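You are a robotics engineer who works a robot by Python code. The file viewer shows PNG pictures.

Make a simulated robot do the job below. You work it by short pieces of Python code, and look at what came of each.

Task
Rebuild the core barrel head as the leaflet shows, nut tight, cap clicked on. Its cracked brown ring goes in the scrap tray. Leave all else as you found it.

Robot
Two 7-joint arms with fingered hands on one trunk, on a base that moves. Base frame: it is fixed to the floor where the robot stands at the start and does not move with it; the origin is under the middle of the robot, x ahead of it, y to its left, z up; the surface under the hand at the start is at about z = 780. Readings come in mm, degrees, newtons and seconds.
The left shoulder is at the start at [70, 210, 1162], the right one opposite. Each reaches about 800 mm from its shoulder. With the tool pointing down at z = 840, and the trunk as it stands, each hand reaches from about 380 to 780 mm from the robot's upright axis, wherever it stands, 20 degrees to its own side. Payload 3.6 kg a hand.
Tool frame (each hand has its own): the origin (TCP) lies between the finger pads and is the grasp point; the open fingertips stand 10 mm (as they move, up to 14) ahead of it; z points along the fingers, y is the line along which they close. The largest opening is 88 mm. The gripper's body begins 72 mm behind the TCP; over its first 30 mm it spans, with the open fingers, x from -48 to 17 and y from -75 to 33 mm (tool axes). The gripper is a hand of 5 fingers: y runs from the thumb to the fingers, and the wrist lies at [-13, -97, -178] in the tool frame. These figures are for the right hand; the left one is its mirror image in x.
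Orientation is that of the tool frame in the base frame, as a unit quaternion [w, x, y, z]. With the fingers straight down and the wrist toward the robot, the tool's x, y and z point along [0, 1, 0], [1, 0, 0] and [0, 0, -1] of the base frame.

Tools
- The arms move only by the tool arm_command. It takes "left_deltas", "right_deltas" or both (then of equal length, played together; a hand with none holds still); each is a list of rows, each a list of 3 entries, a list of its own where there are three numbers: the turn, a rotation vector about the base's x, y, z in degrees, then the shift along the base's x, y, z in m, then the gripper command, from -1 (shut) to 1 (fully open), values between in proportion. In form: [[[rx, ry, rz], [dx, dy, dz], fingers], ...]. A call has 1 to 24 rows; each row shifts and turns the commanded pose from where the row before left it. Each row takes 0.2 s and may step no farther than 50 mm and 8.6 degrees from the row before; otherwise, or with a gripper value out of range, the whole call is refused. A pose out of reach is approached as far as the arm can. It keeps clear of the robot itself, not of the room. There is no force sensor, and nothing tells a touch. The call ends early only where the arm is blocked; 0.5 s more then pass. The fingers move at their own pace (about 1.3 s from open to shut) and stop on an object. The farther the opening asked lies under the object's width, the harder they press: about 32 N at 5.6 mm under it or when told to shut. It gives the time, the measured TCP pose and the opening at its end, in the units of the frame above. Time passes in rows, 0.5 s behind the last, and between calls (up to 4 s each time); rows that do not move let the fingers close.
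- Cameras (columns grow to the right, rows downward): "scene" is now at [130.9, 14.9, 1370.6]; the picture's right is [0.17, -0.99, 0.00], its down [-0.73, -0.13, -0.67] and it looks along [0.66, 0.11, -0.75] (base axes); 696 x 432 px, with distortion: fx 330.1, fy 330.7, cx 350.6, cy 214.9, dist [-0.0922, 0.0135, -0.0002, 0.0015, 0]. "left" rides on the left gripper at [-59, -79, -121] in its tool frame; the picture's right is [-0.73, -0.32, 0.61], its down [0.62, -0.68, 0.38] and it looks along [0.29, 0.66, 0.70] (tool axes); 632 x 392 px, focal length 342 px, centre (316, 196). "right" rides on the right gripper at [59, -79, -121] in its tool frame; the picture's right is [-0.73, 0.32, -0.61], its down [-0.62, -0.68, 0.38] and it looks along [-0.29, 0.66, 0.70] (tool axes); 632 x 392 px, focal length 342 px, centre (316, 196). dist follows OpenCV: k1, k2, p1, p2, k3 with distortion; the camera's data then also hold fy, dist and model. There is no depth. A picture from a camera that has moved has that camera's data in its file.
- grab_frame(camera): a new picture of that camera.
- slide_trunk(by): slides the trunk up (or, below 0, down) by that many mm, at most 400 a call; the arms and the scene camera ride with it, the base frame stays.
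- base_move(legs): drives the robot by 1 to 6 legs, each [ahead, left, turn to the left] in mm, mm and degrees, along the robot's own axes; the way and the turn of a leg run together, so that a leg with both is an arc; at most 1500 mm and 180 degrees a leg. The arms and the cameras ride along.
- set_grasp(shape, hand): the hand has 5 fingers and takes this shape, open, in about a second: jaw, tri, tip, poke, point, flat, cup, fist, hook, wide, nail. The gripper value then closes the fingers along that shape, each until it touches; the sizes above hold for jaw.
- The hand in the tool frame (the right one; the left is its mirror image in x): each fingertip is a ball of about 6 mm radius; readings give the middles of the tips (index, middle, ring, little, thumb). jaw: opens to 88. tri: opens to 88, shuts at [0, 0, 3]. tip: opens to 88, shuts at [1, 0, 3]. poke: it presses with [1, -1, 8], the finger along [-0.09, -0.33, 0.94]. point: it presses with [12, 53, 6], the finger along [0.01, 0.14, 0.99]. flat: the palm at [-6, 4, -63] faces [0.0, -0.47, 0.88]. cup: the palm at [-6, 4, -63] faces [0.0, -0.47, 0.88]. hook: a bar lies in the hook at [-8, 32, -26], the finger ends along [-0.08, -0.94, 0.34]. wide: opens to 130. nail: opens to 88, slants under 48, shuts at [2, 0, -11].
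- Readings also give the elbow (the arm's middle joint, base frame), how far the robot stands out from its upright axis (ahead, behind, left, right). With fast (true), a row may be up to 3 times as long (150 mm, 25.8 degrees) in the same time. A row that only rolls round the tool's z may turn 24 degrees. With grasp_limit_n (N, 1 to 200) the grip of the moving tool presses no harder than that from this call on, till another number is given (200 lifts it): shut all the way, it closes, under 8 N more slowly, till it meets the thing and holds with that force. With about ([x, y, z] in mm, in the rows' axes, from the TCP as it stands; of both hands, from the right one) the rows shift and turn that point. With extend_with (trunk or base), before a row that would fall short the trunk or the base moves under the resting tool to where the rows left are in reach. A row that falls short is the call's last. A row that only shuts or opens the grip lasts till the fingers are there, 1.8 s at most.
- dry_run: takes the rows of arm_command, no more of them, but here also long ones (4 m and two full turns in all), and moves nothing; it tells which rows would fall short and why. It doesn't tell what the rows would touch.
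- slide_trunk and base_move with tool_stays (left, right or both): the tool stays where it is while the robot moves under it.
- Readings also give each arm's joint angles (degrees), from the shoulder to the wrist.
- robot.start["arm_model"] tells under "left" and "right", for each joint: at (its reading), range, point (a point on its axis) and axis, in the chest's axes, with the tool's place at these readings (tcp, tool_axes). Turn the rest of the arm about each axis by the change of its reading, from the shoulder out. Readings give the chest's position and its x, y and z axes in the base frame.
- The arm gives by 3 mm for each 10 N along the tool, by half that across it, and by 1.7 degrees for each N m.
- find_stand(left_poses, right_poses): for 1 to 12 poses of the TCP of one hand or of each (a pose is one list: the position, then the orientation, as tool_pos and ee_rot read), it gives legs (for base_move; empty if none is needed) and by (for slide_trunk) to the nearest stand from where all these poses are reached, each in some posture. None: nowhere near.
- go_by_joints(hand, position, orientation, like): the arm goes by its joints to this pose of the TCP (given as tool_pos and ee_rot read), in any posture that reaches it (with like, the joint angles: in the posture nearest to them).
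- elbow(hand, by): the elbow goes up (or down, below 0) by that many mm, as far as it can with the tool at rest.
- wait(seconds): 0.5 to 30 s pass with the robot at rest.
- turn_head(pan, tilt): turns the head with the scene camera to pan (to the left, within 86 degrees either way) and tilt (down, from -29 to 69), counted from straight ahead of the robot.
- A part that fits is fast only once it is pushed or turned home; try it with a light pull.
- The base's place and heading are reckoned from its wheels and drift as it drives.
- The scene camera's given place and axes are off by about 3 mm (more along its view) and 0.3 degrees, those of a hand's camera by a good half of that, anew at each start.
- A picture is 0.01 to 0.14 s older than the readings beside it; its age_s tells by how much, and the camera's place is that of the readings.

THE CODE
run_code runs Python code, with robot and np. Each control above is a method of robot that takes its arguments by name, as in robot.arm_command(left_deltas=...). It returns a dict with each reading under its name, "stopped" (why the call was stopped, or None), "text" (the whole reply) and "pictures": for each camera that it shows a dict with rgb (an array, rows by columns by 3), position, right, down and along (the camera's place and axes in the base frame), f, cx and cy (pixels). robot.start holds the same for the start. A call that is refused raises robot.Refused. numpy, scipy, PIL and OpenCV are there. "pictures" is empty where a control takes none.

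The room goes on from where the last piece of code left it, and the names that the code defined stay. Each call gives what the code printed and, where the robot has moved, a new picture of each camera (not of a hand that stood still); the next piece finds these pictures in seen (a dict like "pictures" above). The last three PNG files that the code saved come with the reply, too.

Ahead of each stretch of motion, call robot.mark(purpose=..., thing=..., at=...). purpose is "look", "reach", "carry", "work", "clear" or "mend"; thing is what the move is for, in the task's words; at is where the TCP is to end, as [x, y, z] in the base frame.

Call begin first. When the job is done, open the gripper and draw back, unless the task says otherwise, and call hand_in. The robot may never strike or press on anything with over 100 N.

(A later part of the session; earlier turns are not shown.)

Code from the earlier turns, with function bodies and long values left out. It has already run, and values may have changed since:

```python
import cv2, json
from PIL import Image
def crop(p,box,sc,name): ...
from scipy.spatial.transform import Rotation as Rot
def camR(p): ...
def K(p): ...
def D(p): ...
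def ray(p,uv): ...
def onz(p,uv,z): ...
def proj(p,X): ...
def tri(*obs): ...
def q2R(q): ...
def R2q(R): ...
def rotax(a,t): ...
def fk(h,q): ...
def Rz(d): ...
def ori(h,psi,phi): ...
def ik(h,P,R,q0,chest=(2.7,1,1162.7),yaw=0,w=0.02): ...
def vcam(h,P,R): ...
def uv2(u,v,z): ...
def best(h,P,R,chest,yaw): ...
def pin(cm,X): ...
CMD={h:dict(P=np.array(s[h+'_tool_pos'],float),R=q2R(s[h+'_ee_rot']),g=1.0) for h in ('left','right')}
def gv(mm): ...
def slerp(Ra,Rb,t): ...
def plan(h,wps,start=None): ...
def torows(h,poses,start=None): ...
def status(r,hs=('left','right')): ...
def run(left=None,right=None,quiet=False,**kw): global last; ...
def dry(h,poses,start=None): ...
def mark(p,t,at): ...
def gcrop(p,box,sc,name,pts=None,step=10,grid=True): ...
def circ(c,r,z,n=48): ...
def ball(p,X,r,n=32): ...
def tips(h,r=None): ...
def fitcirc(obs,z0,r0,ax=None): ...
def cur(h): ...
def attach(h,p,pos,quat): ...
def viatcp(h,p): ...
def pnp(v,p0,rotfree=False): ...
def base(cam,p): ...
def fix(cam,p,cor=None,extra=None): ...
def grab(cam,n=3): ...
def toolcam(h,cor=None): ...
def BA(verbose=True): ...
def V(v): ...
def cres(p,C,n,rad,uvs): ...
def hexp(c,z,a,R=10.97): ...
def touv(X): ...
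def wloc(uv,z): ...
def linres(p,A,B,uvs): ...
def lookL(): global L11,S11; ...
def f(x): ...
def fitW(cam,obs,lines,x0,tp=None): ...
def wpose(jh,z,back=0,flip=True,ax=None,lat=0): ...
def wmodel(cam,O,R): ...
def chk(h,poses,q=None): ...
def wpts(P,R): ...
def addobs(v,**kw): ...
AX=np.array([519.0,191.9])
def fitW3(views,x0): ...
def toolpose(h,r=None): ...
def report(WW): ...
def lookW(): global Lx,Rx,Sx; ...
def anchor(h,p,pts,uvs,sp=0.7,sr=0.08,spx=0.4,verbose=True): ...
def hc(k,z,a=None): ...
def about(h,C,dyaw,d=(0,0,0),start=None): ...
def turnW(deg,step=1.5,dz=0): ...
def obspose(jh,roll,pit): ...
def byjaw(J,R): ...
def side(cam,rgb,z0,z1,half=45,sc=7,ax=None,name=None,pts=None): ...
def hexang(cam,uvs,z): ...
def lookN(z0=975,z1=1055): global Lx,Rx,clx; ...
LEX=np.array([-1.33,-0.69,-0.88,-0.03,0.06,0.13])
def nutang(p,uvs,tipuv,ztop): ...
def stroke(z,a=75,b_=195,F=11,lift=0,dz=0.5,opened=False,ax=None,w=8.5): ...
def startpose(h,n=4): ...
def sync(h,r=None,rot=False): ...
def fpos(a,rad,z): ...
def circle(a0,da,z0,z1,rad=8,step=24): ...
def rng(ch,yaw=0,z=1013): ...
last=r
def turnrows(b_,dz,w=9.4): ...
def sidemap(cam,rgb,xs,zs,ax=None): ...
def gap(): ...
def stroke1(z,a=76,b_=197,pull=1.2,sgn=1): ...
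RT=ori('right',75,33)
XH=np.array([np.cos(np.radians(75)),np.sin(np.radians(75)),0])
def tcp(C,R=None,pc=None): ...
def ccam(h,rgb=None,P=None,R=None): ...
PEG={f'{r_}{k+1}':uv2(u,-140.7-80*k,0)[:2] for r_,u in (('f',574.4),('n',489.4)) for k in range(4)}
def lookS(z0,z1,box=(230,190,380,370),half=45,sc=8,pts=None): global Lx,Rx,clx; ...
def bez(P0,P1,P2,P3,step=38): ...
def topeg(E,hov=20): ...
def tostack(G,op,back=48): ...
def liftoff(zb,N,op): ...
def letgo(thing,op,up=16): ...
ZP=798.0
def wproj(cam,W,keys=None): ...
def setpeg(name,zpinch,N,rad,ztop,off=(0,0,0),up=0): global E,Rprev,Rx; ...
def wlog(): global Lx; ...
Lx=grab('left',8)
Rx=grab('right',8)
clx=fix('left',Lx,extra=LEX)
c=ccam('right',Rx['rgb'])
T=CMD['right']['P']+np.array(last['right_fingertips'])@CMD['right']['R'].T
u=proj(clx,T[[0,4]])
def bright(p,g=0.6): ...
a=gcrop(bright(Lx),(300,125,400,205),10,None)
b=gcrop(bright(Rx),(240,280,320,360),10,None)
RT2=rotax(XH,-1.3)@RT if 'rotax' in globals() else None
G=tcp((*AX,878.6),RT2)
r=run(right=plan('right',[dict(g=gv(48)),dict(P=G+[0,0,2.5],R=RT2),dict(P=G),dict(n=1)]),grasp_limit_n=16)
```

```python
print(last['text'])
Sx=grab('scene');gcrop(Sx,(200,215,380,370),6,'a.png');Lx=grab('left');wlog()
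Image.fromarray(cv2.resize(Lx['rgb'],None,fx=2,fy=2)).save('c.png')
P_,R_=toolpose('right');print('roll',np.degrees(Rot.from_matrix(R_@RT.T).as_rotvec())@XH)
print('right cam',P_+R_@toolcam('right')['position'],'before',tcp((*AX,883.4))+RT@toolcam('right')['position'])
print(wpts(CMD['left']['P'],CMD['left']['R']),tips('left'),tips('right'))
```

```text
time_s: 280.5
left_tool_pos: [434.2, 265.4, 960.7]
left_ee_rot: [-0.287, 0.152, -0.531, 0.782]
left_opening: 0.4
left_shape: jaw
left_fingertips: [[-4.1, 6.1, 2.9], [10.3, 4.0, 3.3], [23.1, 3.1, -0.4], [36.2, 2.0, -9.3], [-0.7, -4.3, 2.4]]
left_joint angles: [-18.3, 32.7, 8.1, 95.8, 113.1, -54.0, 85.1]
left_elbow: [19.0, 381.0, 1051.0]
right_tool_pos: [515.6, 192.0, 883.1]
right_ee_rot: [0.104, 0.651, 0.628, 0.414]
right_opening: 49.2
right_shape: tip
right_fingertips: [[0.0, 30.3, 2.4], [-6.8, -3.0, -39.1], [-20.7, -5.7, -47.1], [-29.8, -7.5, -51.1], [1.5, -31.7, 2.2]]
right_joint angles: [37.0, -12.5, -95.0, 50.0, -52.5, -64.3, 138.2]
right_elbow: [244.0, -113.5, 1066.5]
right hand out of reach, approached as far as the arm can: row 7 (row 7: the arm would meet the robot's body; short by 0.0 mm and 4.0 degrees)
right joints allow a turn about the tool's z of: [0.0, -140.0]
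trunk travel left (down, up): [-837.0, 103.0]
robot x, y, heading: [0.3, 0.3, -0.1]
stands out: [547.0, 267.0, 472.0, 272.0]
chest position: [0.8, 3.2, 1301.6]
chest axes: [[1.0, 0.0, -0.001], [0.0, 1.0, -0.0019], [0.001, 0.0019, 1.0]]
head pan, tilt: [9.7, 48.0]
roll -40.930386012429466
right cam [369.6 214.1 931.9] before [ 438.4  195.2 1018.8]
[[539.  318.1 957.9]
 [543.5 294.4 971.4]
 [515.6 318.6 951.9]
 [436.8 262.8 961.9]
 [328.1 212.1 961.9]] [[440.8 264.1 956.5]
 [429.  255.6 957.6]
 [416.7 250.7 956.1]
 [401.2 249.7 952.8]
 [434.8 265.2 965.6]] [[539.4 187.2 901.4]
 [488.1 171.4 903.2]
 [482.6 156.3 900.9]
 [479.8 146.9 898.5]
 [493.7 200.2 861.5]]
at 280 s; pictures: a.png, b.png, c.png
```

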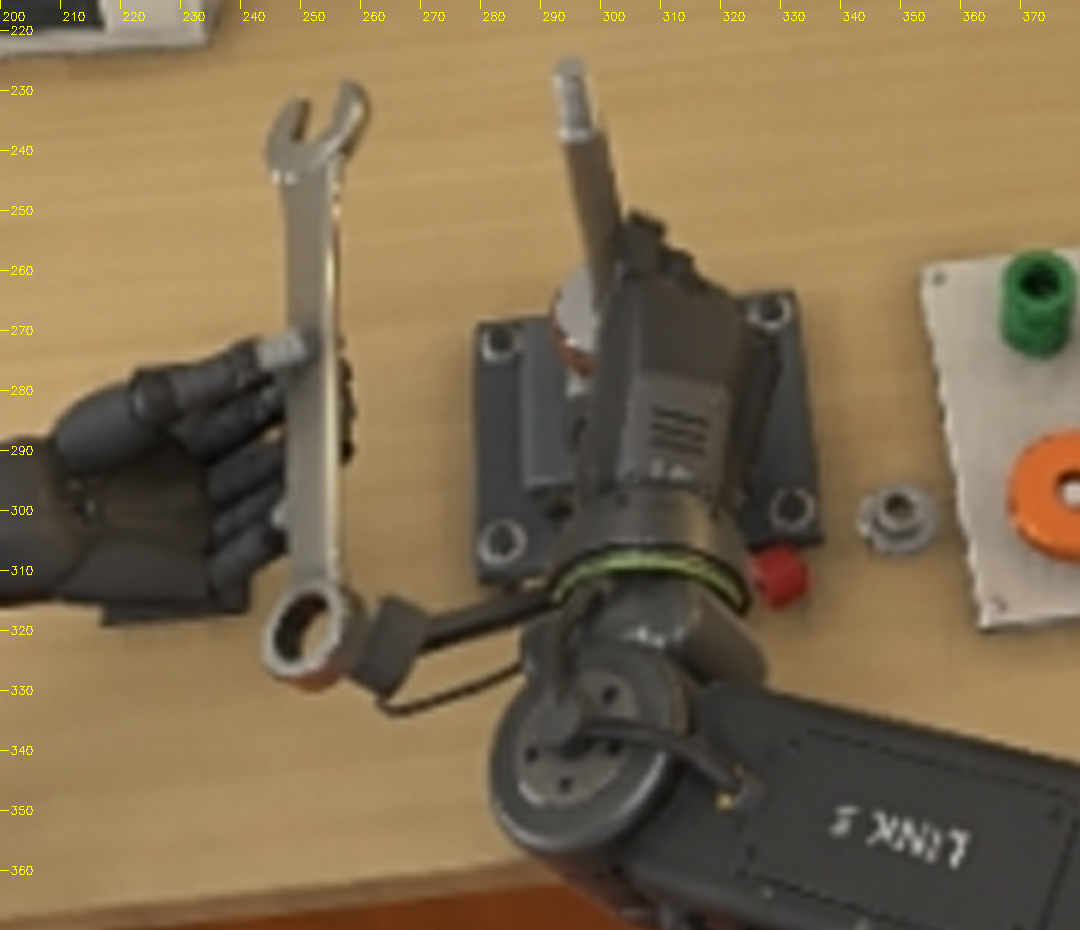

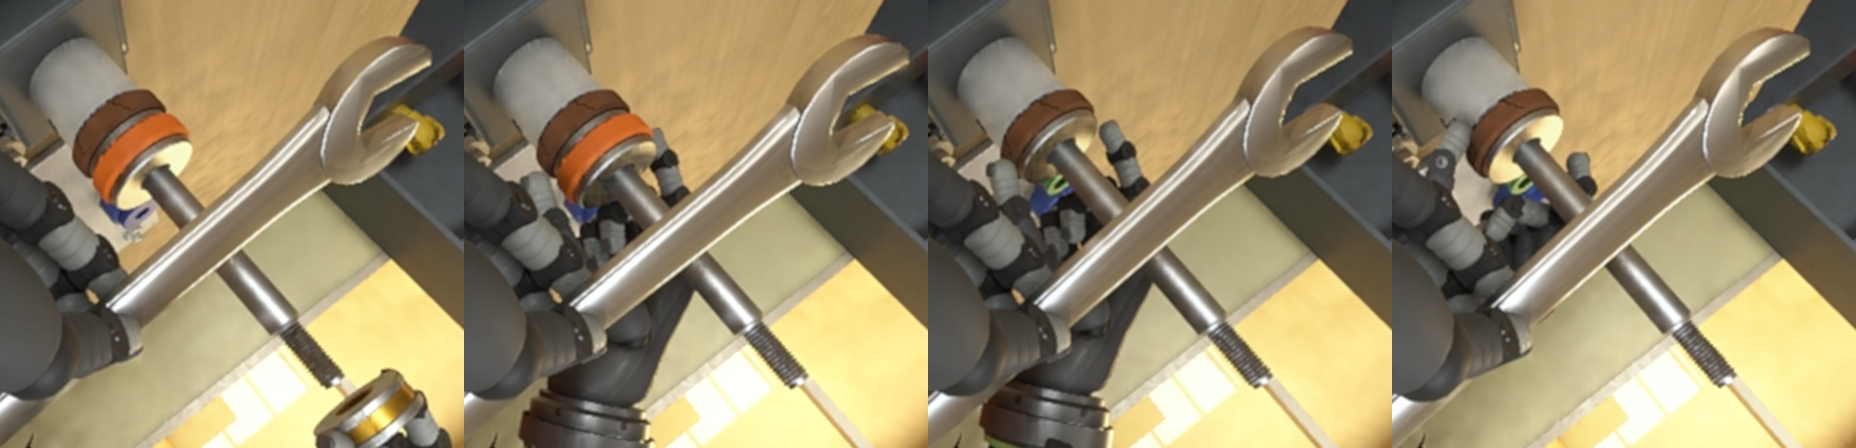

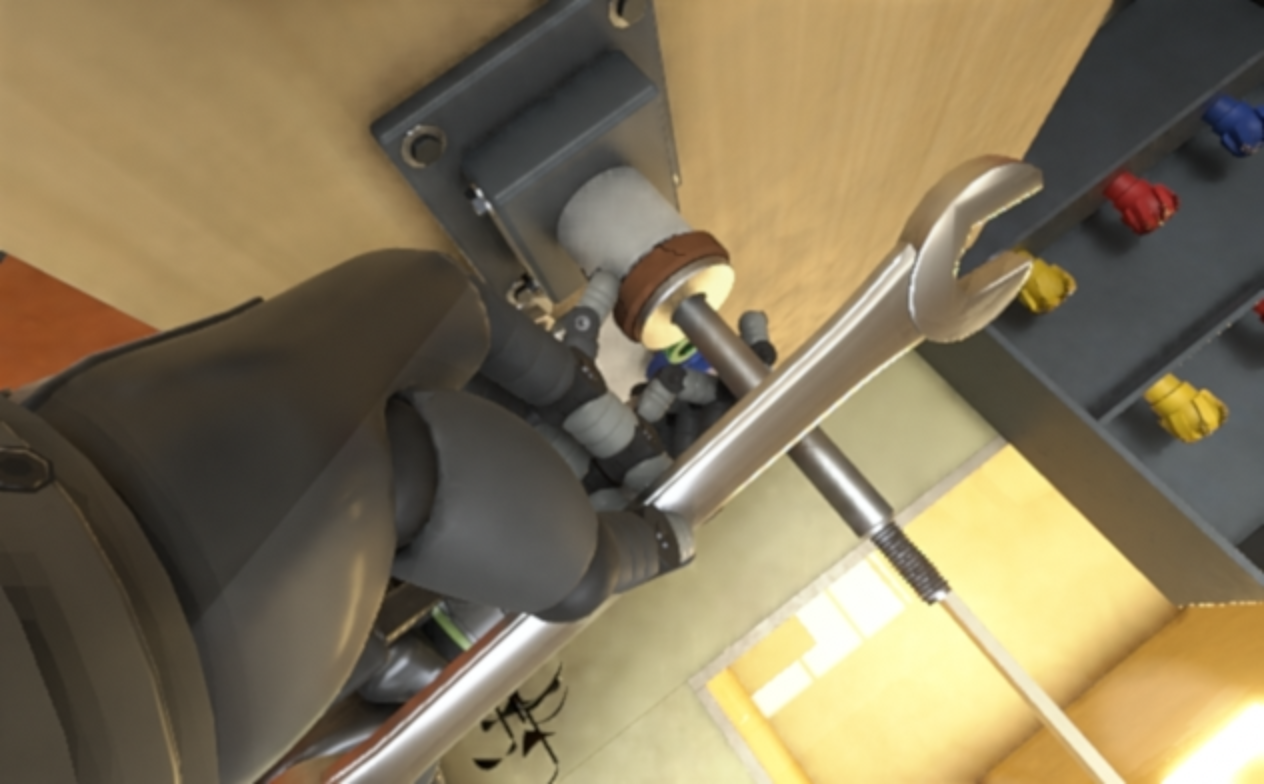

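```python
CMD['right']['P']=np.array(last['right_tool_pos'],float);print(sync('right',rot=True),CMD['right'])
RT2=rotax(XH,np.radians(-1.3))@RT
G=tcp((*AX,878.6),RT2);Rn=CMD['right']['R'];P0=CMD['right']['P']
wps=[dict(g=gv(66)),dict(P=P0-8*XH+[0,0,1],R=slerp(Rn,RT2,0.1)),dict(P=G-12*XH+[0,0,8],R=slerp(Rn,RT2,0.7),w=7),dict(P=G+[0,0,9],R=RT2,g=gv(56),w=7)]
pr=plan('right',wps);tc=toolcam('right')['position']
print(np.array([p[0]+p[1]@tc for p in pr]));print(np.degrees(np.linalg.norm(Rot.from_matrix(RT2@RT.T).as_rotvec())))
d=dry('right',pr)
```

```text
[ 1.6 -0.7  0.1] {'P': array([517.2, 191.3, 883.2]), 'R': array([[-0.1,  0.7,  0.7],
       [ 0.9, -0.2,  0.4],
       [ 0.4,  0.7, -0.6]]), 'g': 0.09090909090909083}
[[ 371.2  213.3  932. ]
 [ 372.7  204.7  943. ]
 [ 379.5  201.8  958.7]
 [ 387.7  198.5  973.6]
 [ 397.2  194.8  987.6]
 [ 407.9  190.8 1000.5]
 [ 421.2  193.5 1011.5]
 [ 435.4  196.  1021.2]]
1.3000000000000007
every row is in reach
right fingertips at the last pose, as now bent (base frame): [[548.0, 184.0, 888.0], [508.0, 165.0, 919.0], [501.0, 151.0, 918.0], [497.0, 141.0, 917.0], [488.0, 201.0, 888.0]]
at 280 s; pictures: scene
```

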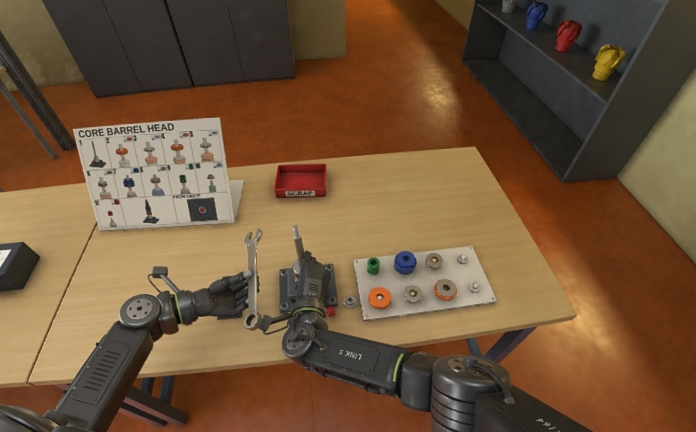

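```python
mark('mend','lower washer',G+[0,0,9])
r=run(right=pr);print(sync('right'),r['right_fingertips'],'L',r['left_fingertips'])
lookS(850,915,box=(220,190,380,390),sc=13);wlog()
```

```text
t=282.9 right pos [518.3 189.8 891.1] err [-0.5 -0.4  1.1] rot err [-0.   0.1 -0.4] open 55.9 q [ 45.5  -4.7 -83.5  67.7  -0.7 -57.4 116.4]
[-0.3  0.   0.3] [[-0.3, 34.6, 3.2], [-6.9, -2.9, -39.6], [-20.7, -5.7, -47.1], [-29.8, -7.5, -51.1], [0.7, -35.7, 1.9]] L [[-4.5, 5.7, 3.4], [10.3, 4.0, 3.3], [23.1, 3.1, -0.4], [36.2, 2.0, -9.3], [1.3, -5.0, 1.8]]
at 283 s; pictures: scene, right, a.png, b.png
```

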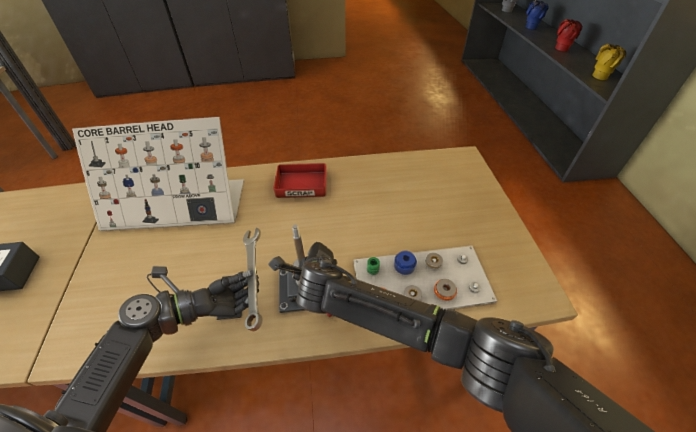

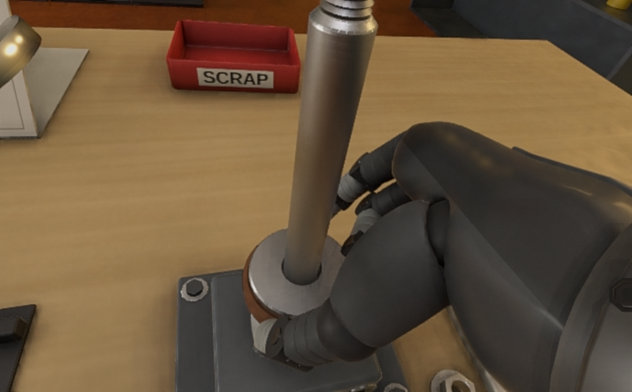

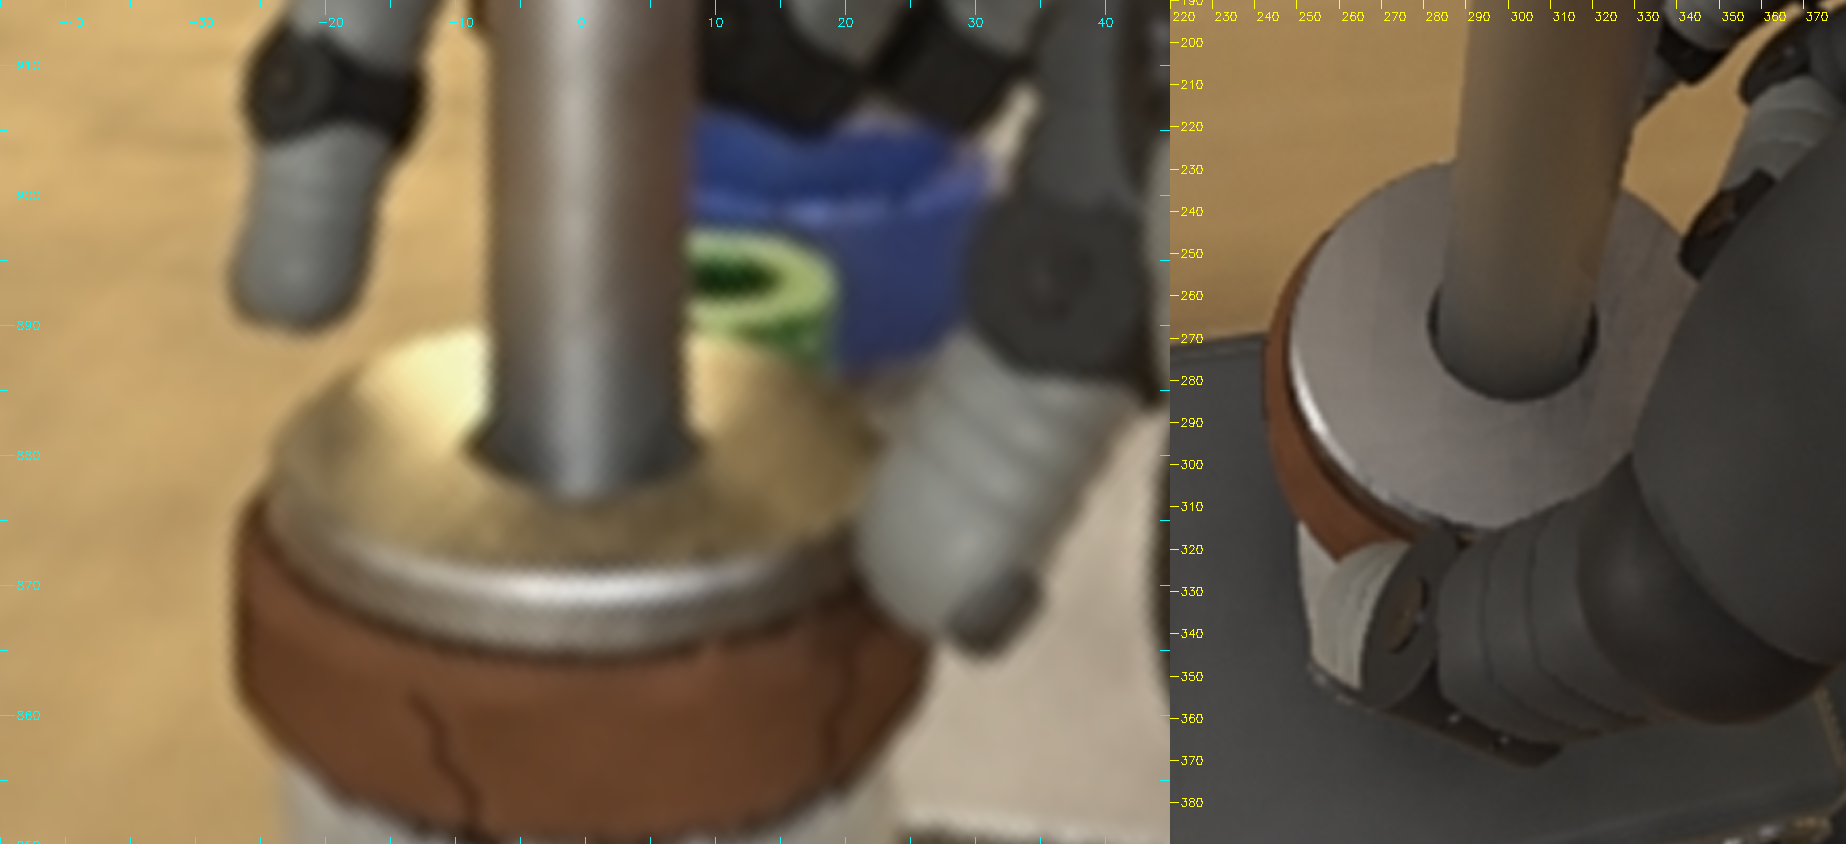

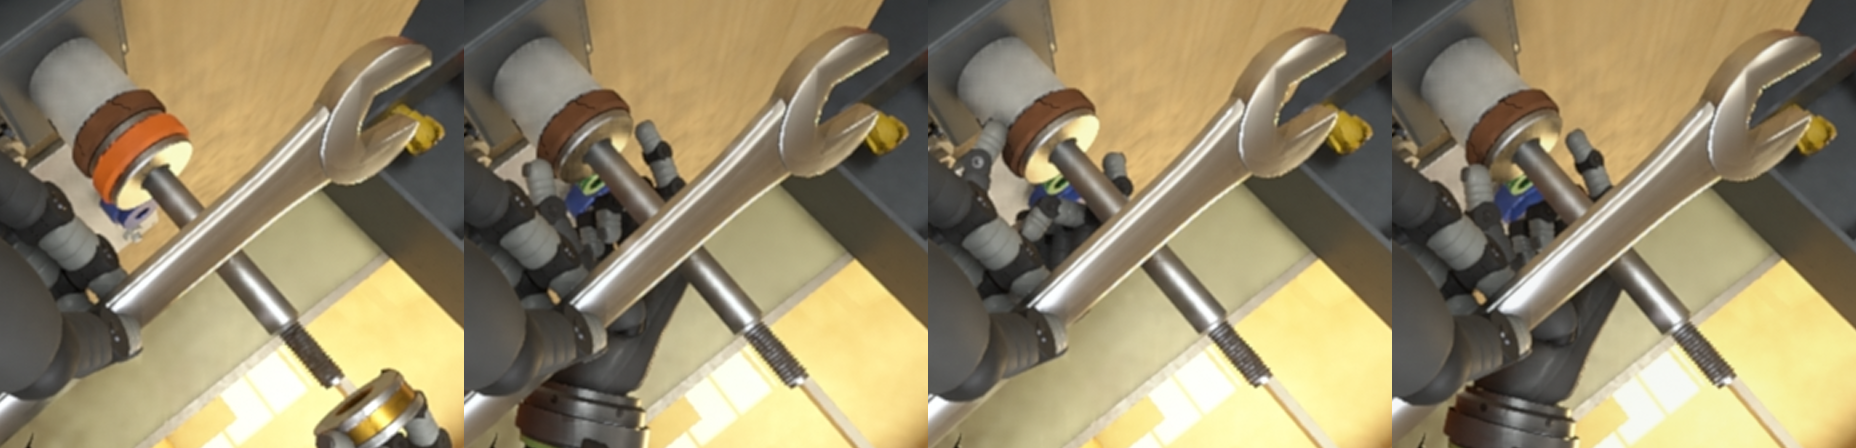

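```python
mark('reach','lower washer',G)
pr=plan('right',[dict(P=G+[0,0,9],g=gv(45),n=2),dict(P=G,v=3),dict(n=1),dict(g=-1)])
print([round(np.degrees(np.linalg.norm(Rot.from_matrix(p[1]@CMD['right']['R'].T).as_rotvec())),2) for p in pr])
r=run(right=pr,grasp_limit_n=16);print(r['right_fingertips'],tips('right')[[0,4]])
lookS(850,915,box=(220,190,380,390),sc=13)
```

```text
[np.float64(0.0), np.float64(0.0), np.float64(0.0), np.float64(0.0), np.float64(0.0), np.float64(0.0), np.float64(0.0)]
t=285.5 right pos [519.2 190.  882.8] err [ 0.4 -0.2  1.8] rot err [-0.  -0.1 -0.3] open 42.9 q [ 44.9  -5.4 -83.6  65.8  -1.7 -56.1 116.8]
[[1.7, 27.3, 4.0], [-7.4, -3.1, -42.4], [-19.8, -6.4, -49.1], [-30.2, -6.5, -53.7], [0.4, -28.4, 2.0]] [[546.5 186.2 881. ]
 [492.2 198.9 880.6]]
at 286 s; pictures: scene, right, a.png
```

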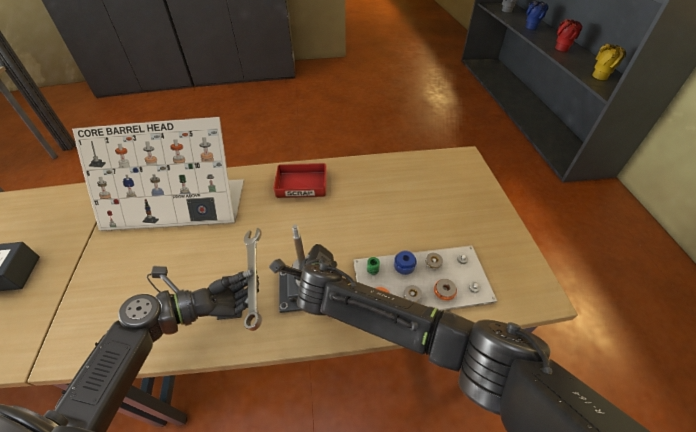

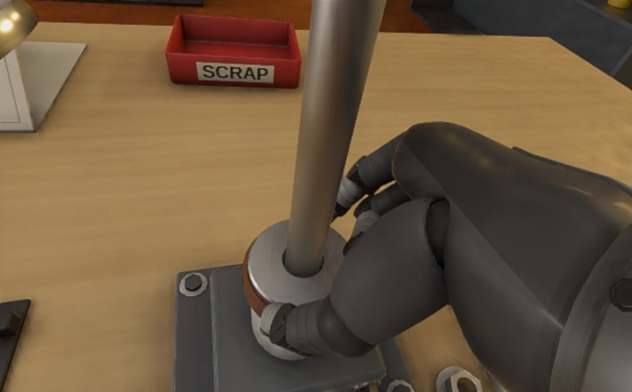

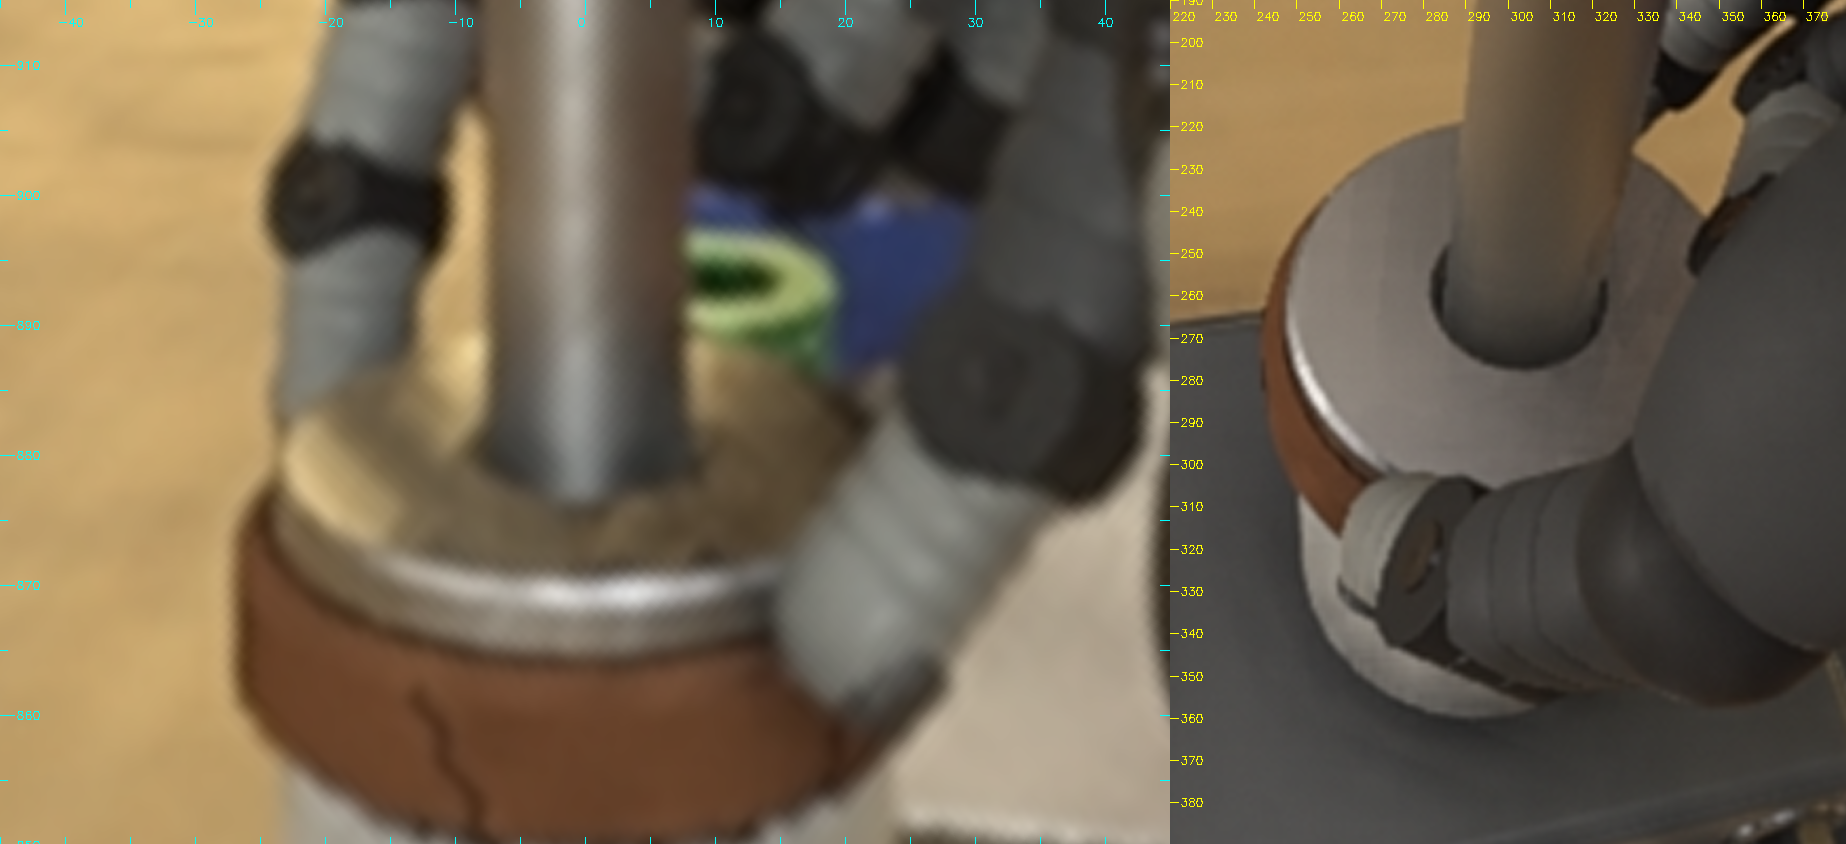

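```python
mark('carry','lower washer',tcp((*PEG['n1'],816)))
r=run(right=plan('right',[dict(P=G+[0,0,6],v=2),dict(P=G+[0,0,16],v=5)]),grasp_limit_n=11);print(sync('right'),r['right_fingertips'],tips('right')[[0,4]])
lookS(855,920,box=(220,190,380,390),sc=13)
```

```text
t=287.1 right pos [519.5 191.6 896.9] err [ 0.7  1.4 -0.1] rot err [-0.2 -0.1 -0.3] open 37.9 q [ 47.8  -4.4 -85.9  68.9   1.3 -58.5 118.2]
[ 0.1  0.5 -0.4] [[0.0, 25.1, 2.8], [-7.0, -2.8, -48.4], [-21.1, -3.1, -54.4], [-30.8, -4.4, -59.2], [-0.1, -26.4, 1.1]] [[544.2 186.4 895.2]
 [494.2 199.  895.3]]
at 287 s; pictures: scene, right, a.png
```

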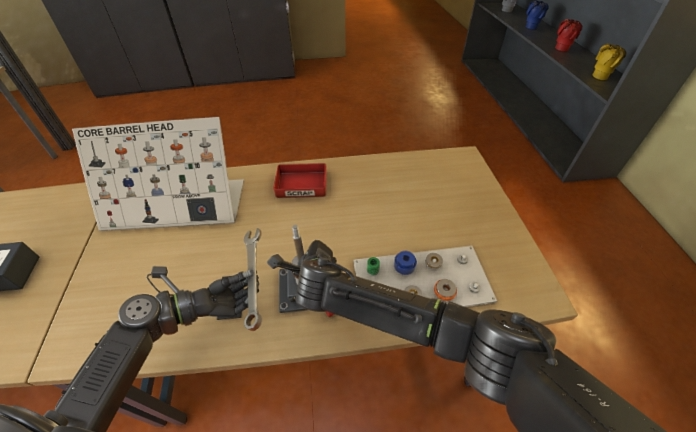

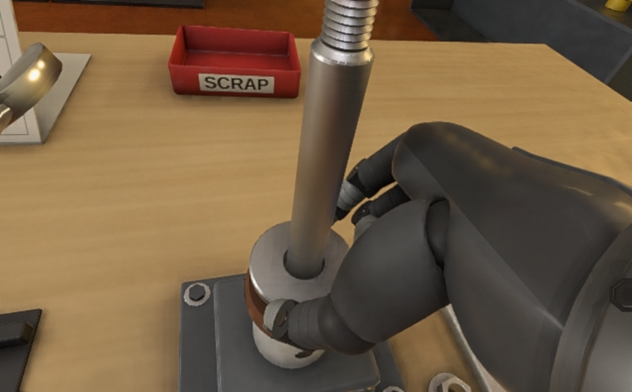

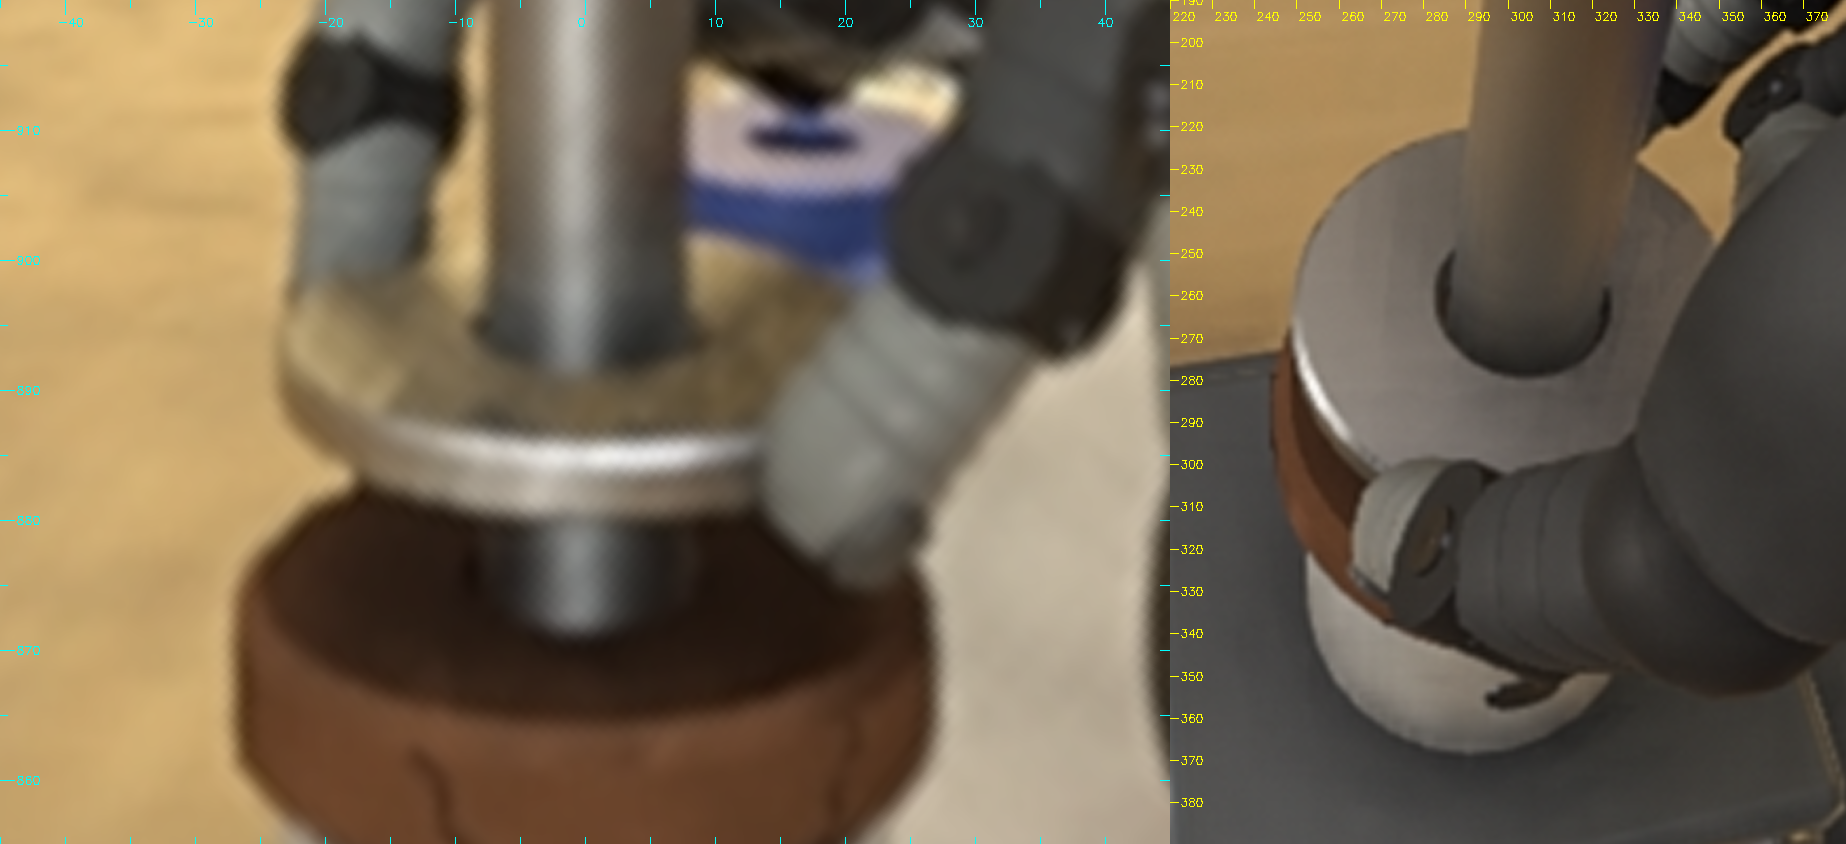

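```python
r=run(right=plan('right',[dict(P=tcp((*AX,1034),RT2),v=16)]),grasp_limit_n=11);print(sync('right'),r['right_fingertips'],'L',r['left_fingertips'])
lookS(1000,1060,box=(220,190,380,390),sc=13)
```

```text
t=289.5 right pos [ 518.2  189.5 1036. ] err [-0.6 -0.7 -0.4] rot err [-0.2 -0.1 -0.4] open 37.7 q [ 60.5  -0.9 -80.9  88.   15.2 -76.4 113.5]
[-0.  -0.6 -0.3] [[0.6, 25.3, 2.9], [-6.7, -1.7, -48.7], [-20.1, -4.1, -56.1], [-30.8, -4.4, -59.2], [-0.3, -26.2, 2.4]] L [[-4.5, 5.7, 3.4], [10.3, 4.0, 3.3], [23.1, 3.1, -0.4], [36.2, 2.0, -9.3], [0.4, -5.3, 1.8]]
at 289 s; pictures: scene, right, a.png
```

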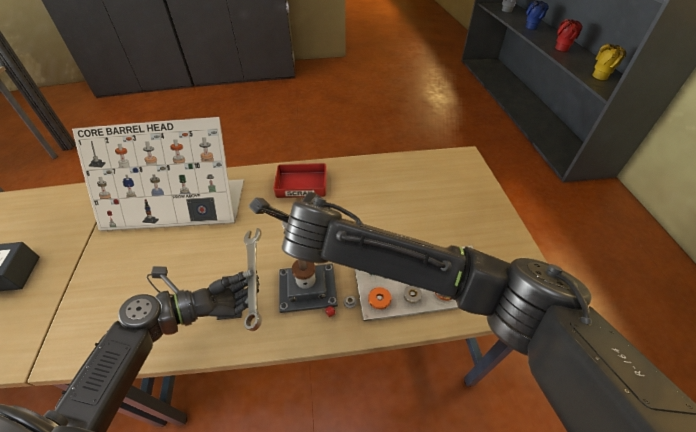

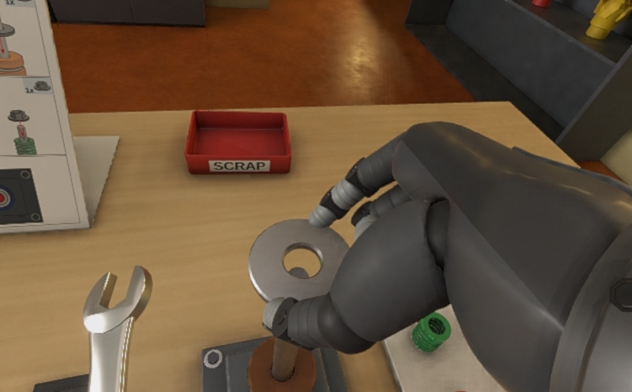

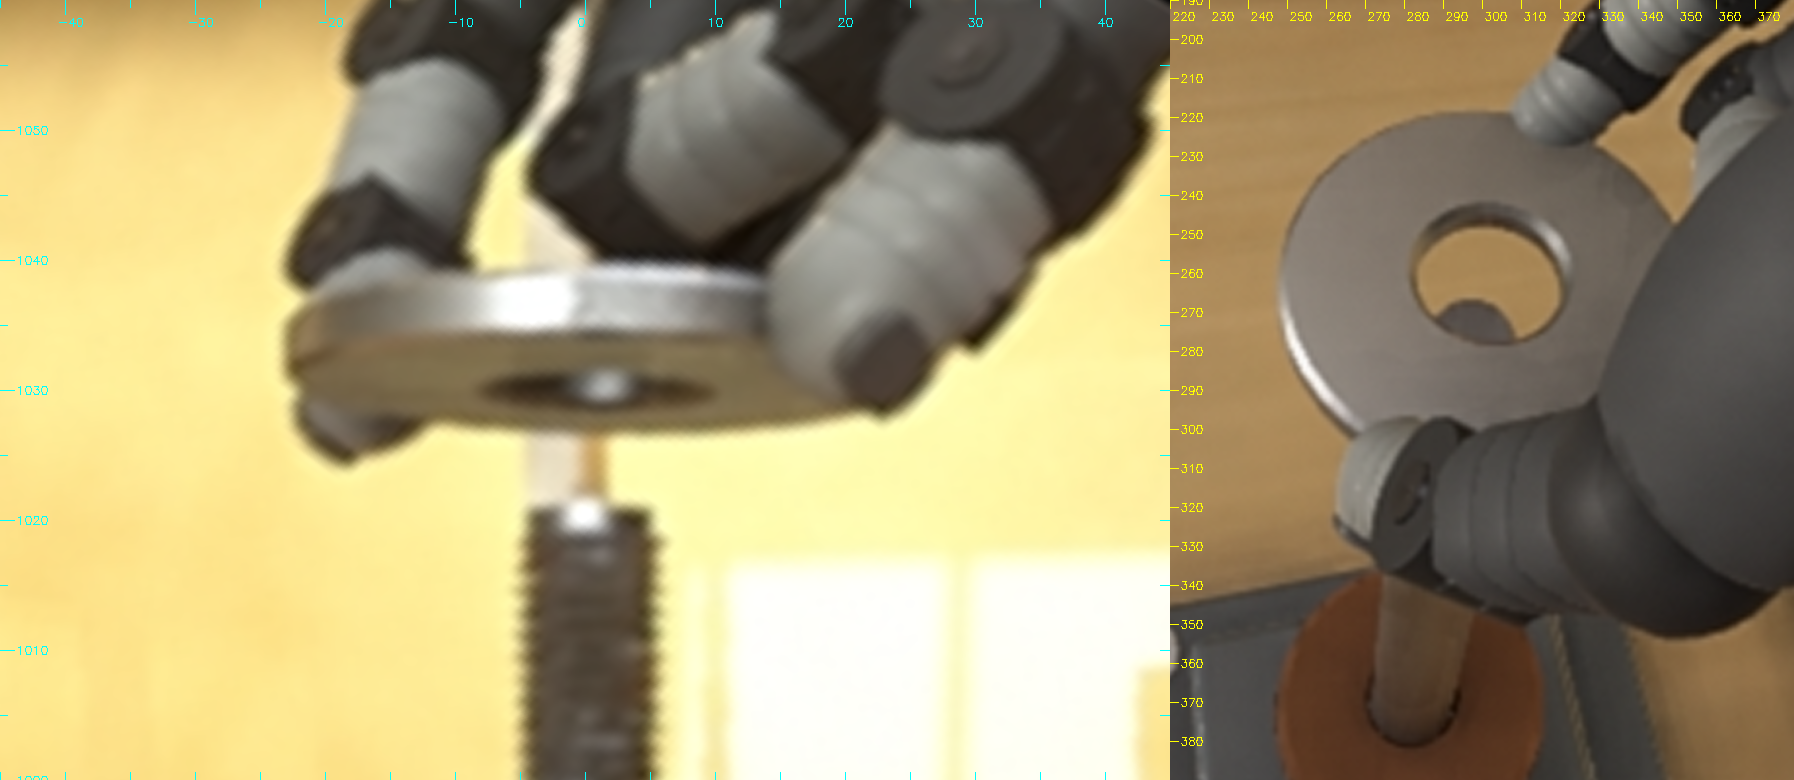

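```python
mark('carry','lower washer',tcp((*PEG['n4'],ZP+2.3)))
setpeg('n4',ZP+2.3,11,23.2,ZP+4.4)
```

```text
t=294.4 right pos [ 579.8 -221.5  802.4] err [-0.1 -0.9 -0.3] rot err [ 0.1 -0.  -0.3] open 37.7 q [ 40.6  41.5 -78.2  66.7  18.2 -10.6  96.7]
19 [-0.1 -0.2  0.4] [[0.9, 26.5, 3.2], [-6.7, -1.7, -48.7], [-20.1, -4.1, -56.1], [-30.8, -4.4, -59.2], [-0.5, -25.2, 3.8]] L [[-5.8, 5.6, 3.5], [10.3, 4.0, 3.3], [22.7, 4.2, -0.1], [36.2, 2.0, -9.3], [0.4, -5.3, 1.8]]
at 294 s; pictures: scene, right, a.png
```

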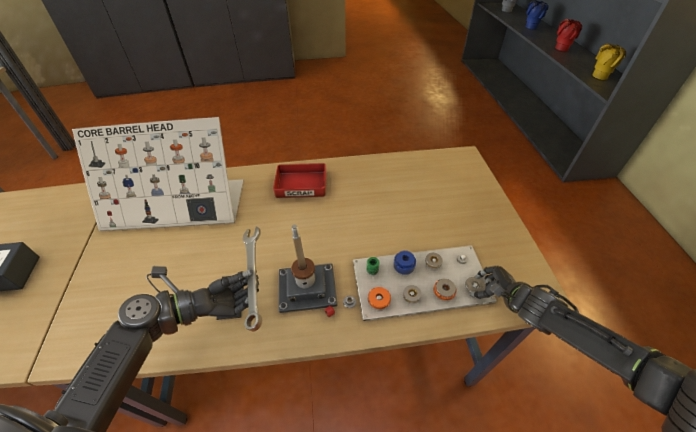

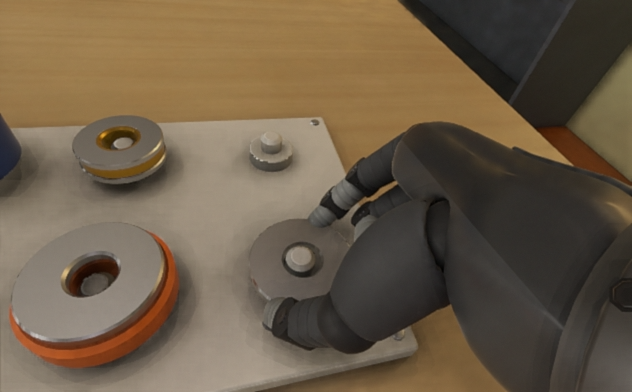

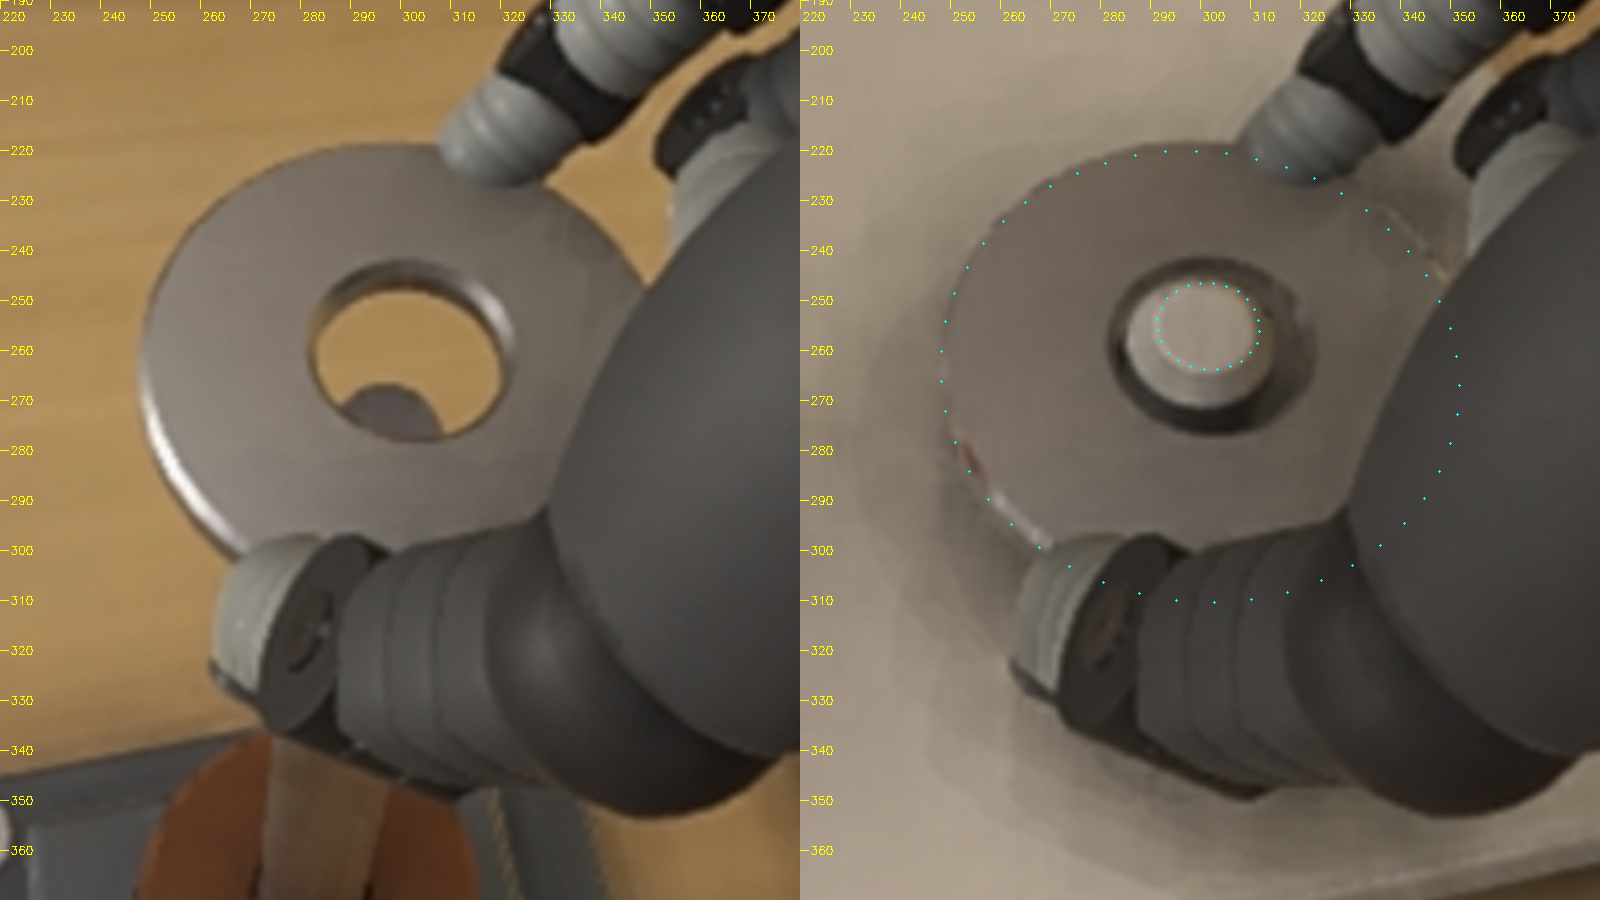

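```python
RP4=ccam('right',Rx['rgb']);RT0=RT.copy();RT=RT2.copy()
letgo('lower washer',60)
G=tcp((*AX,871.6));mark('reach','cracked brown ring',G)
pr=plan('right',tostack(G,68));print(len(pr));r=run(right=pr);print(sync('right'),r['right_fingertips'],'L',r['left_fingertips'])
lookS(835,915,box=(220,190,380,390),sc=10)
gcrop(RP4,(0,100,420,380),3.5,'c.png',[proj(RP4,circ(PEG['f4'],13.5,798)),proj(RP4,circ(PEG['f4'],4.5,807,16)),proj(RP4,circ(PEG['n3'],23.2,816.4)),proj(RP4,circ(PEG['f3'],21,811.3))],step=20);
print('cam',CMD['right']['P']+CMD['right']['R']@toolcam('right')['position'])
```

```text
15
t=300.4 right pos [520.  190.7 874.8] err [1.2 0.5 0.8] rot err [-0.2 -0.1 -0.3] open 69.1 q [ 44.3  -5.9 -83.3  64.   -2.4 -54.7 116.8]
[0.2 0.1 0.4] [[-0.3, 38.4, 3.6], [-6.8, -2.9, -40.2], [-21.6, -6.1, -45.9], [-30.0, -6.6, -51.4], [0.1, -41.9, 3.8]] L [[-5.8, 5.6, 3.5], [10.3, 4.0, 3.3], [23.6, 3.0, -0.1], [36.2, 2.0, -9.3], [0.4, -5.3, 1.8]]
cam [ 435.6  196.1 1005.6]
at 300 s; pictures: scene, right, a.png, c.png
```

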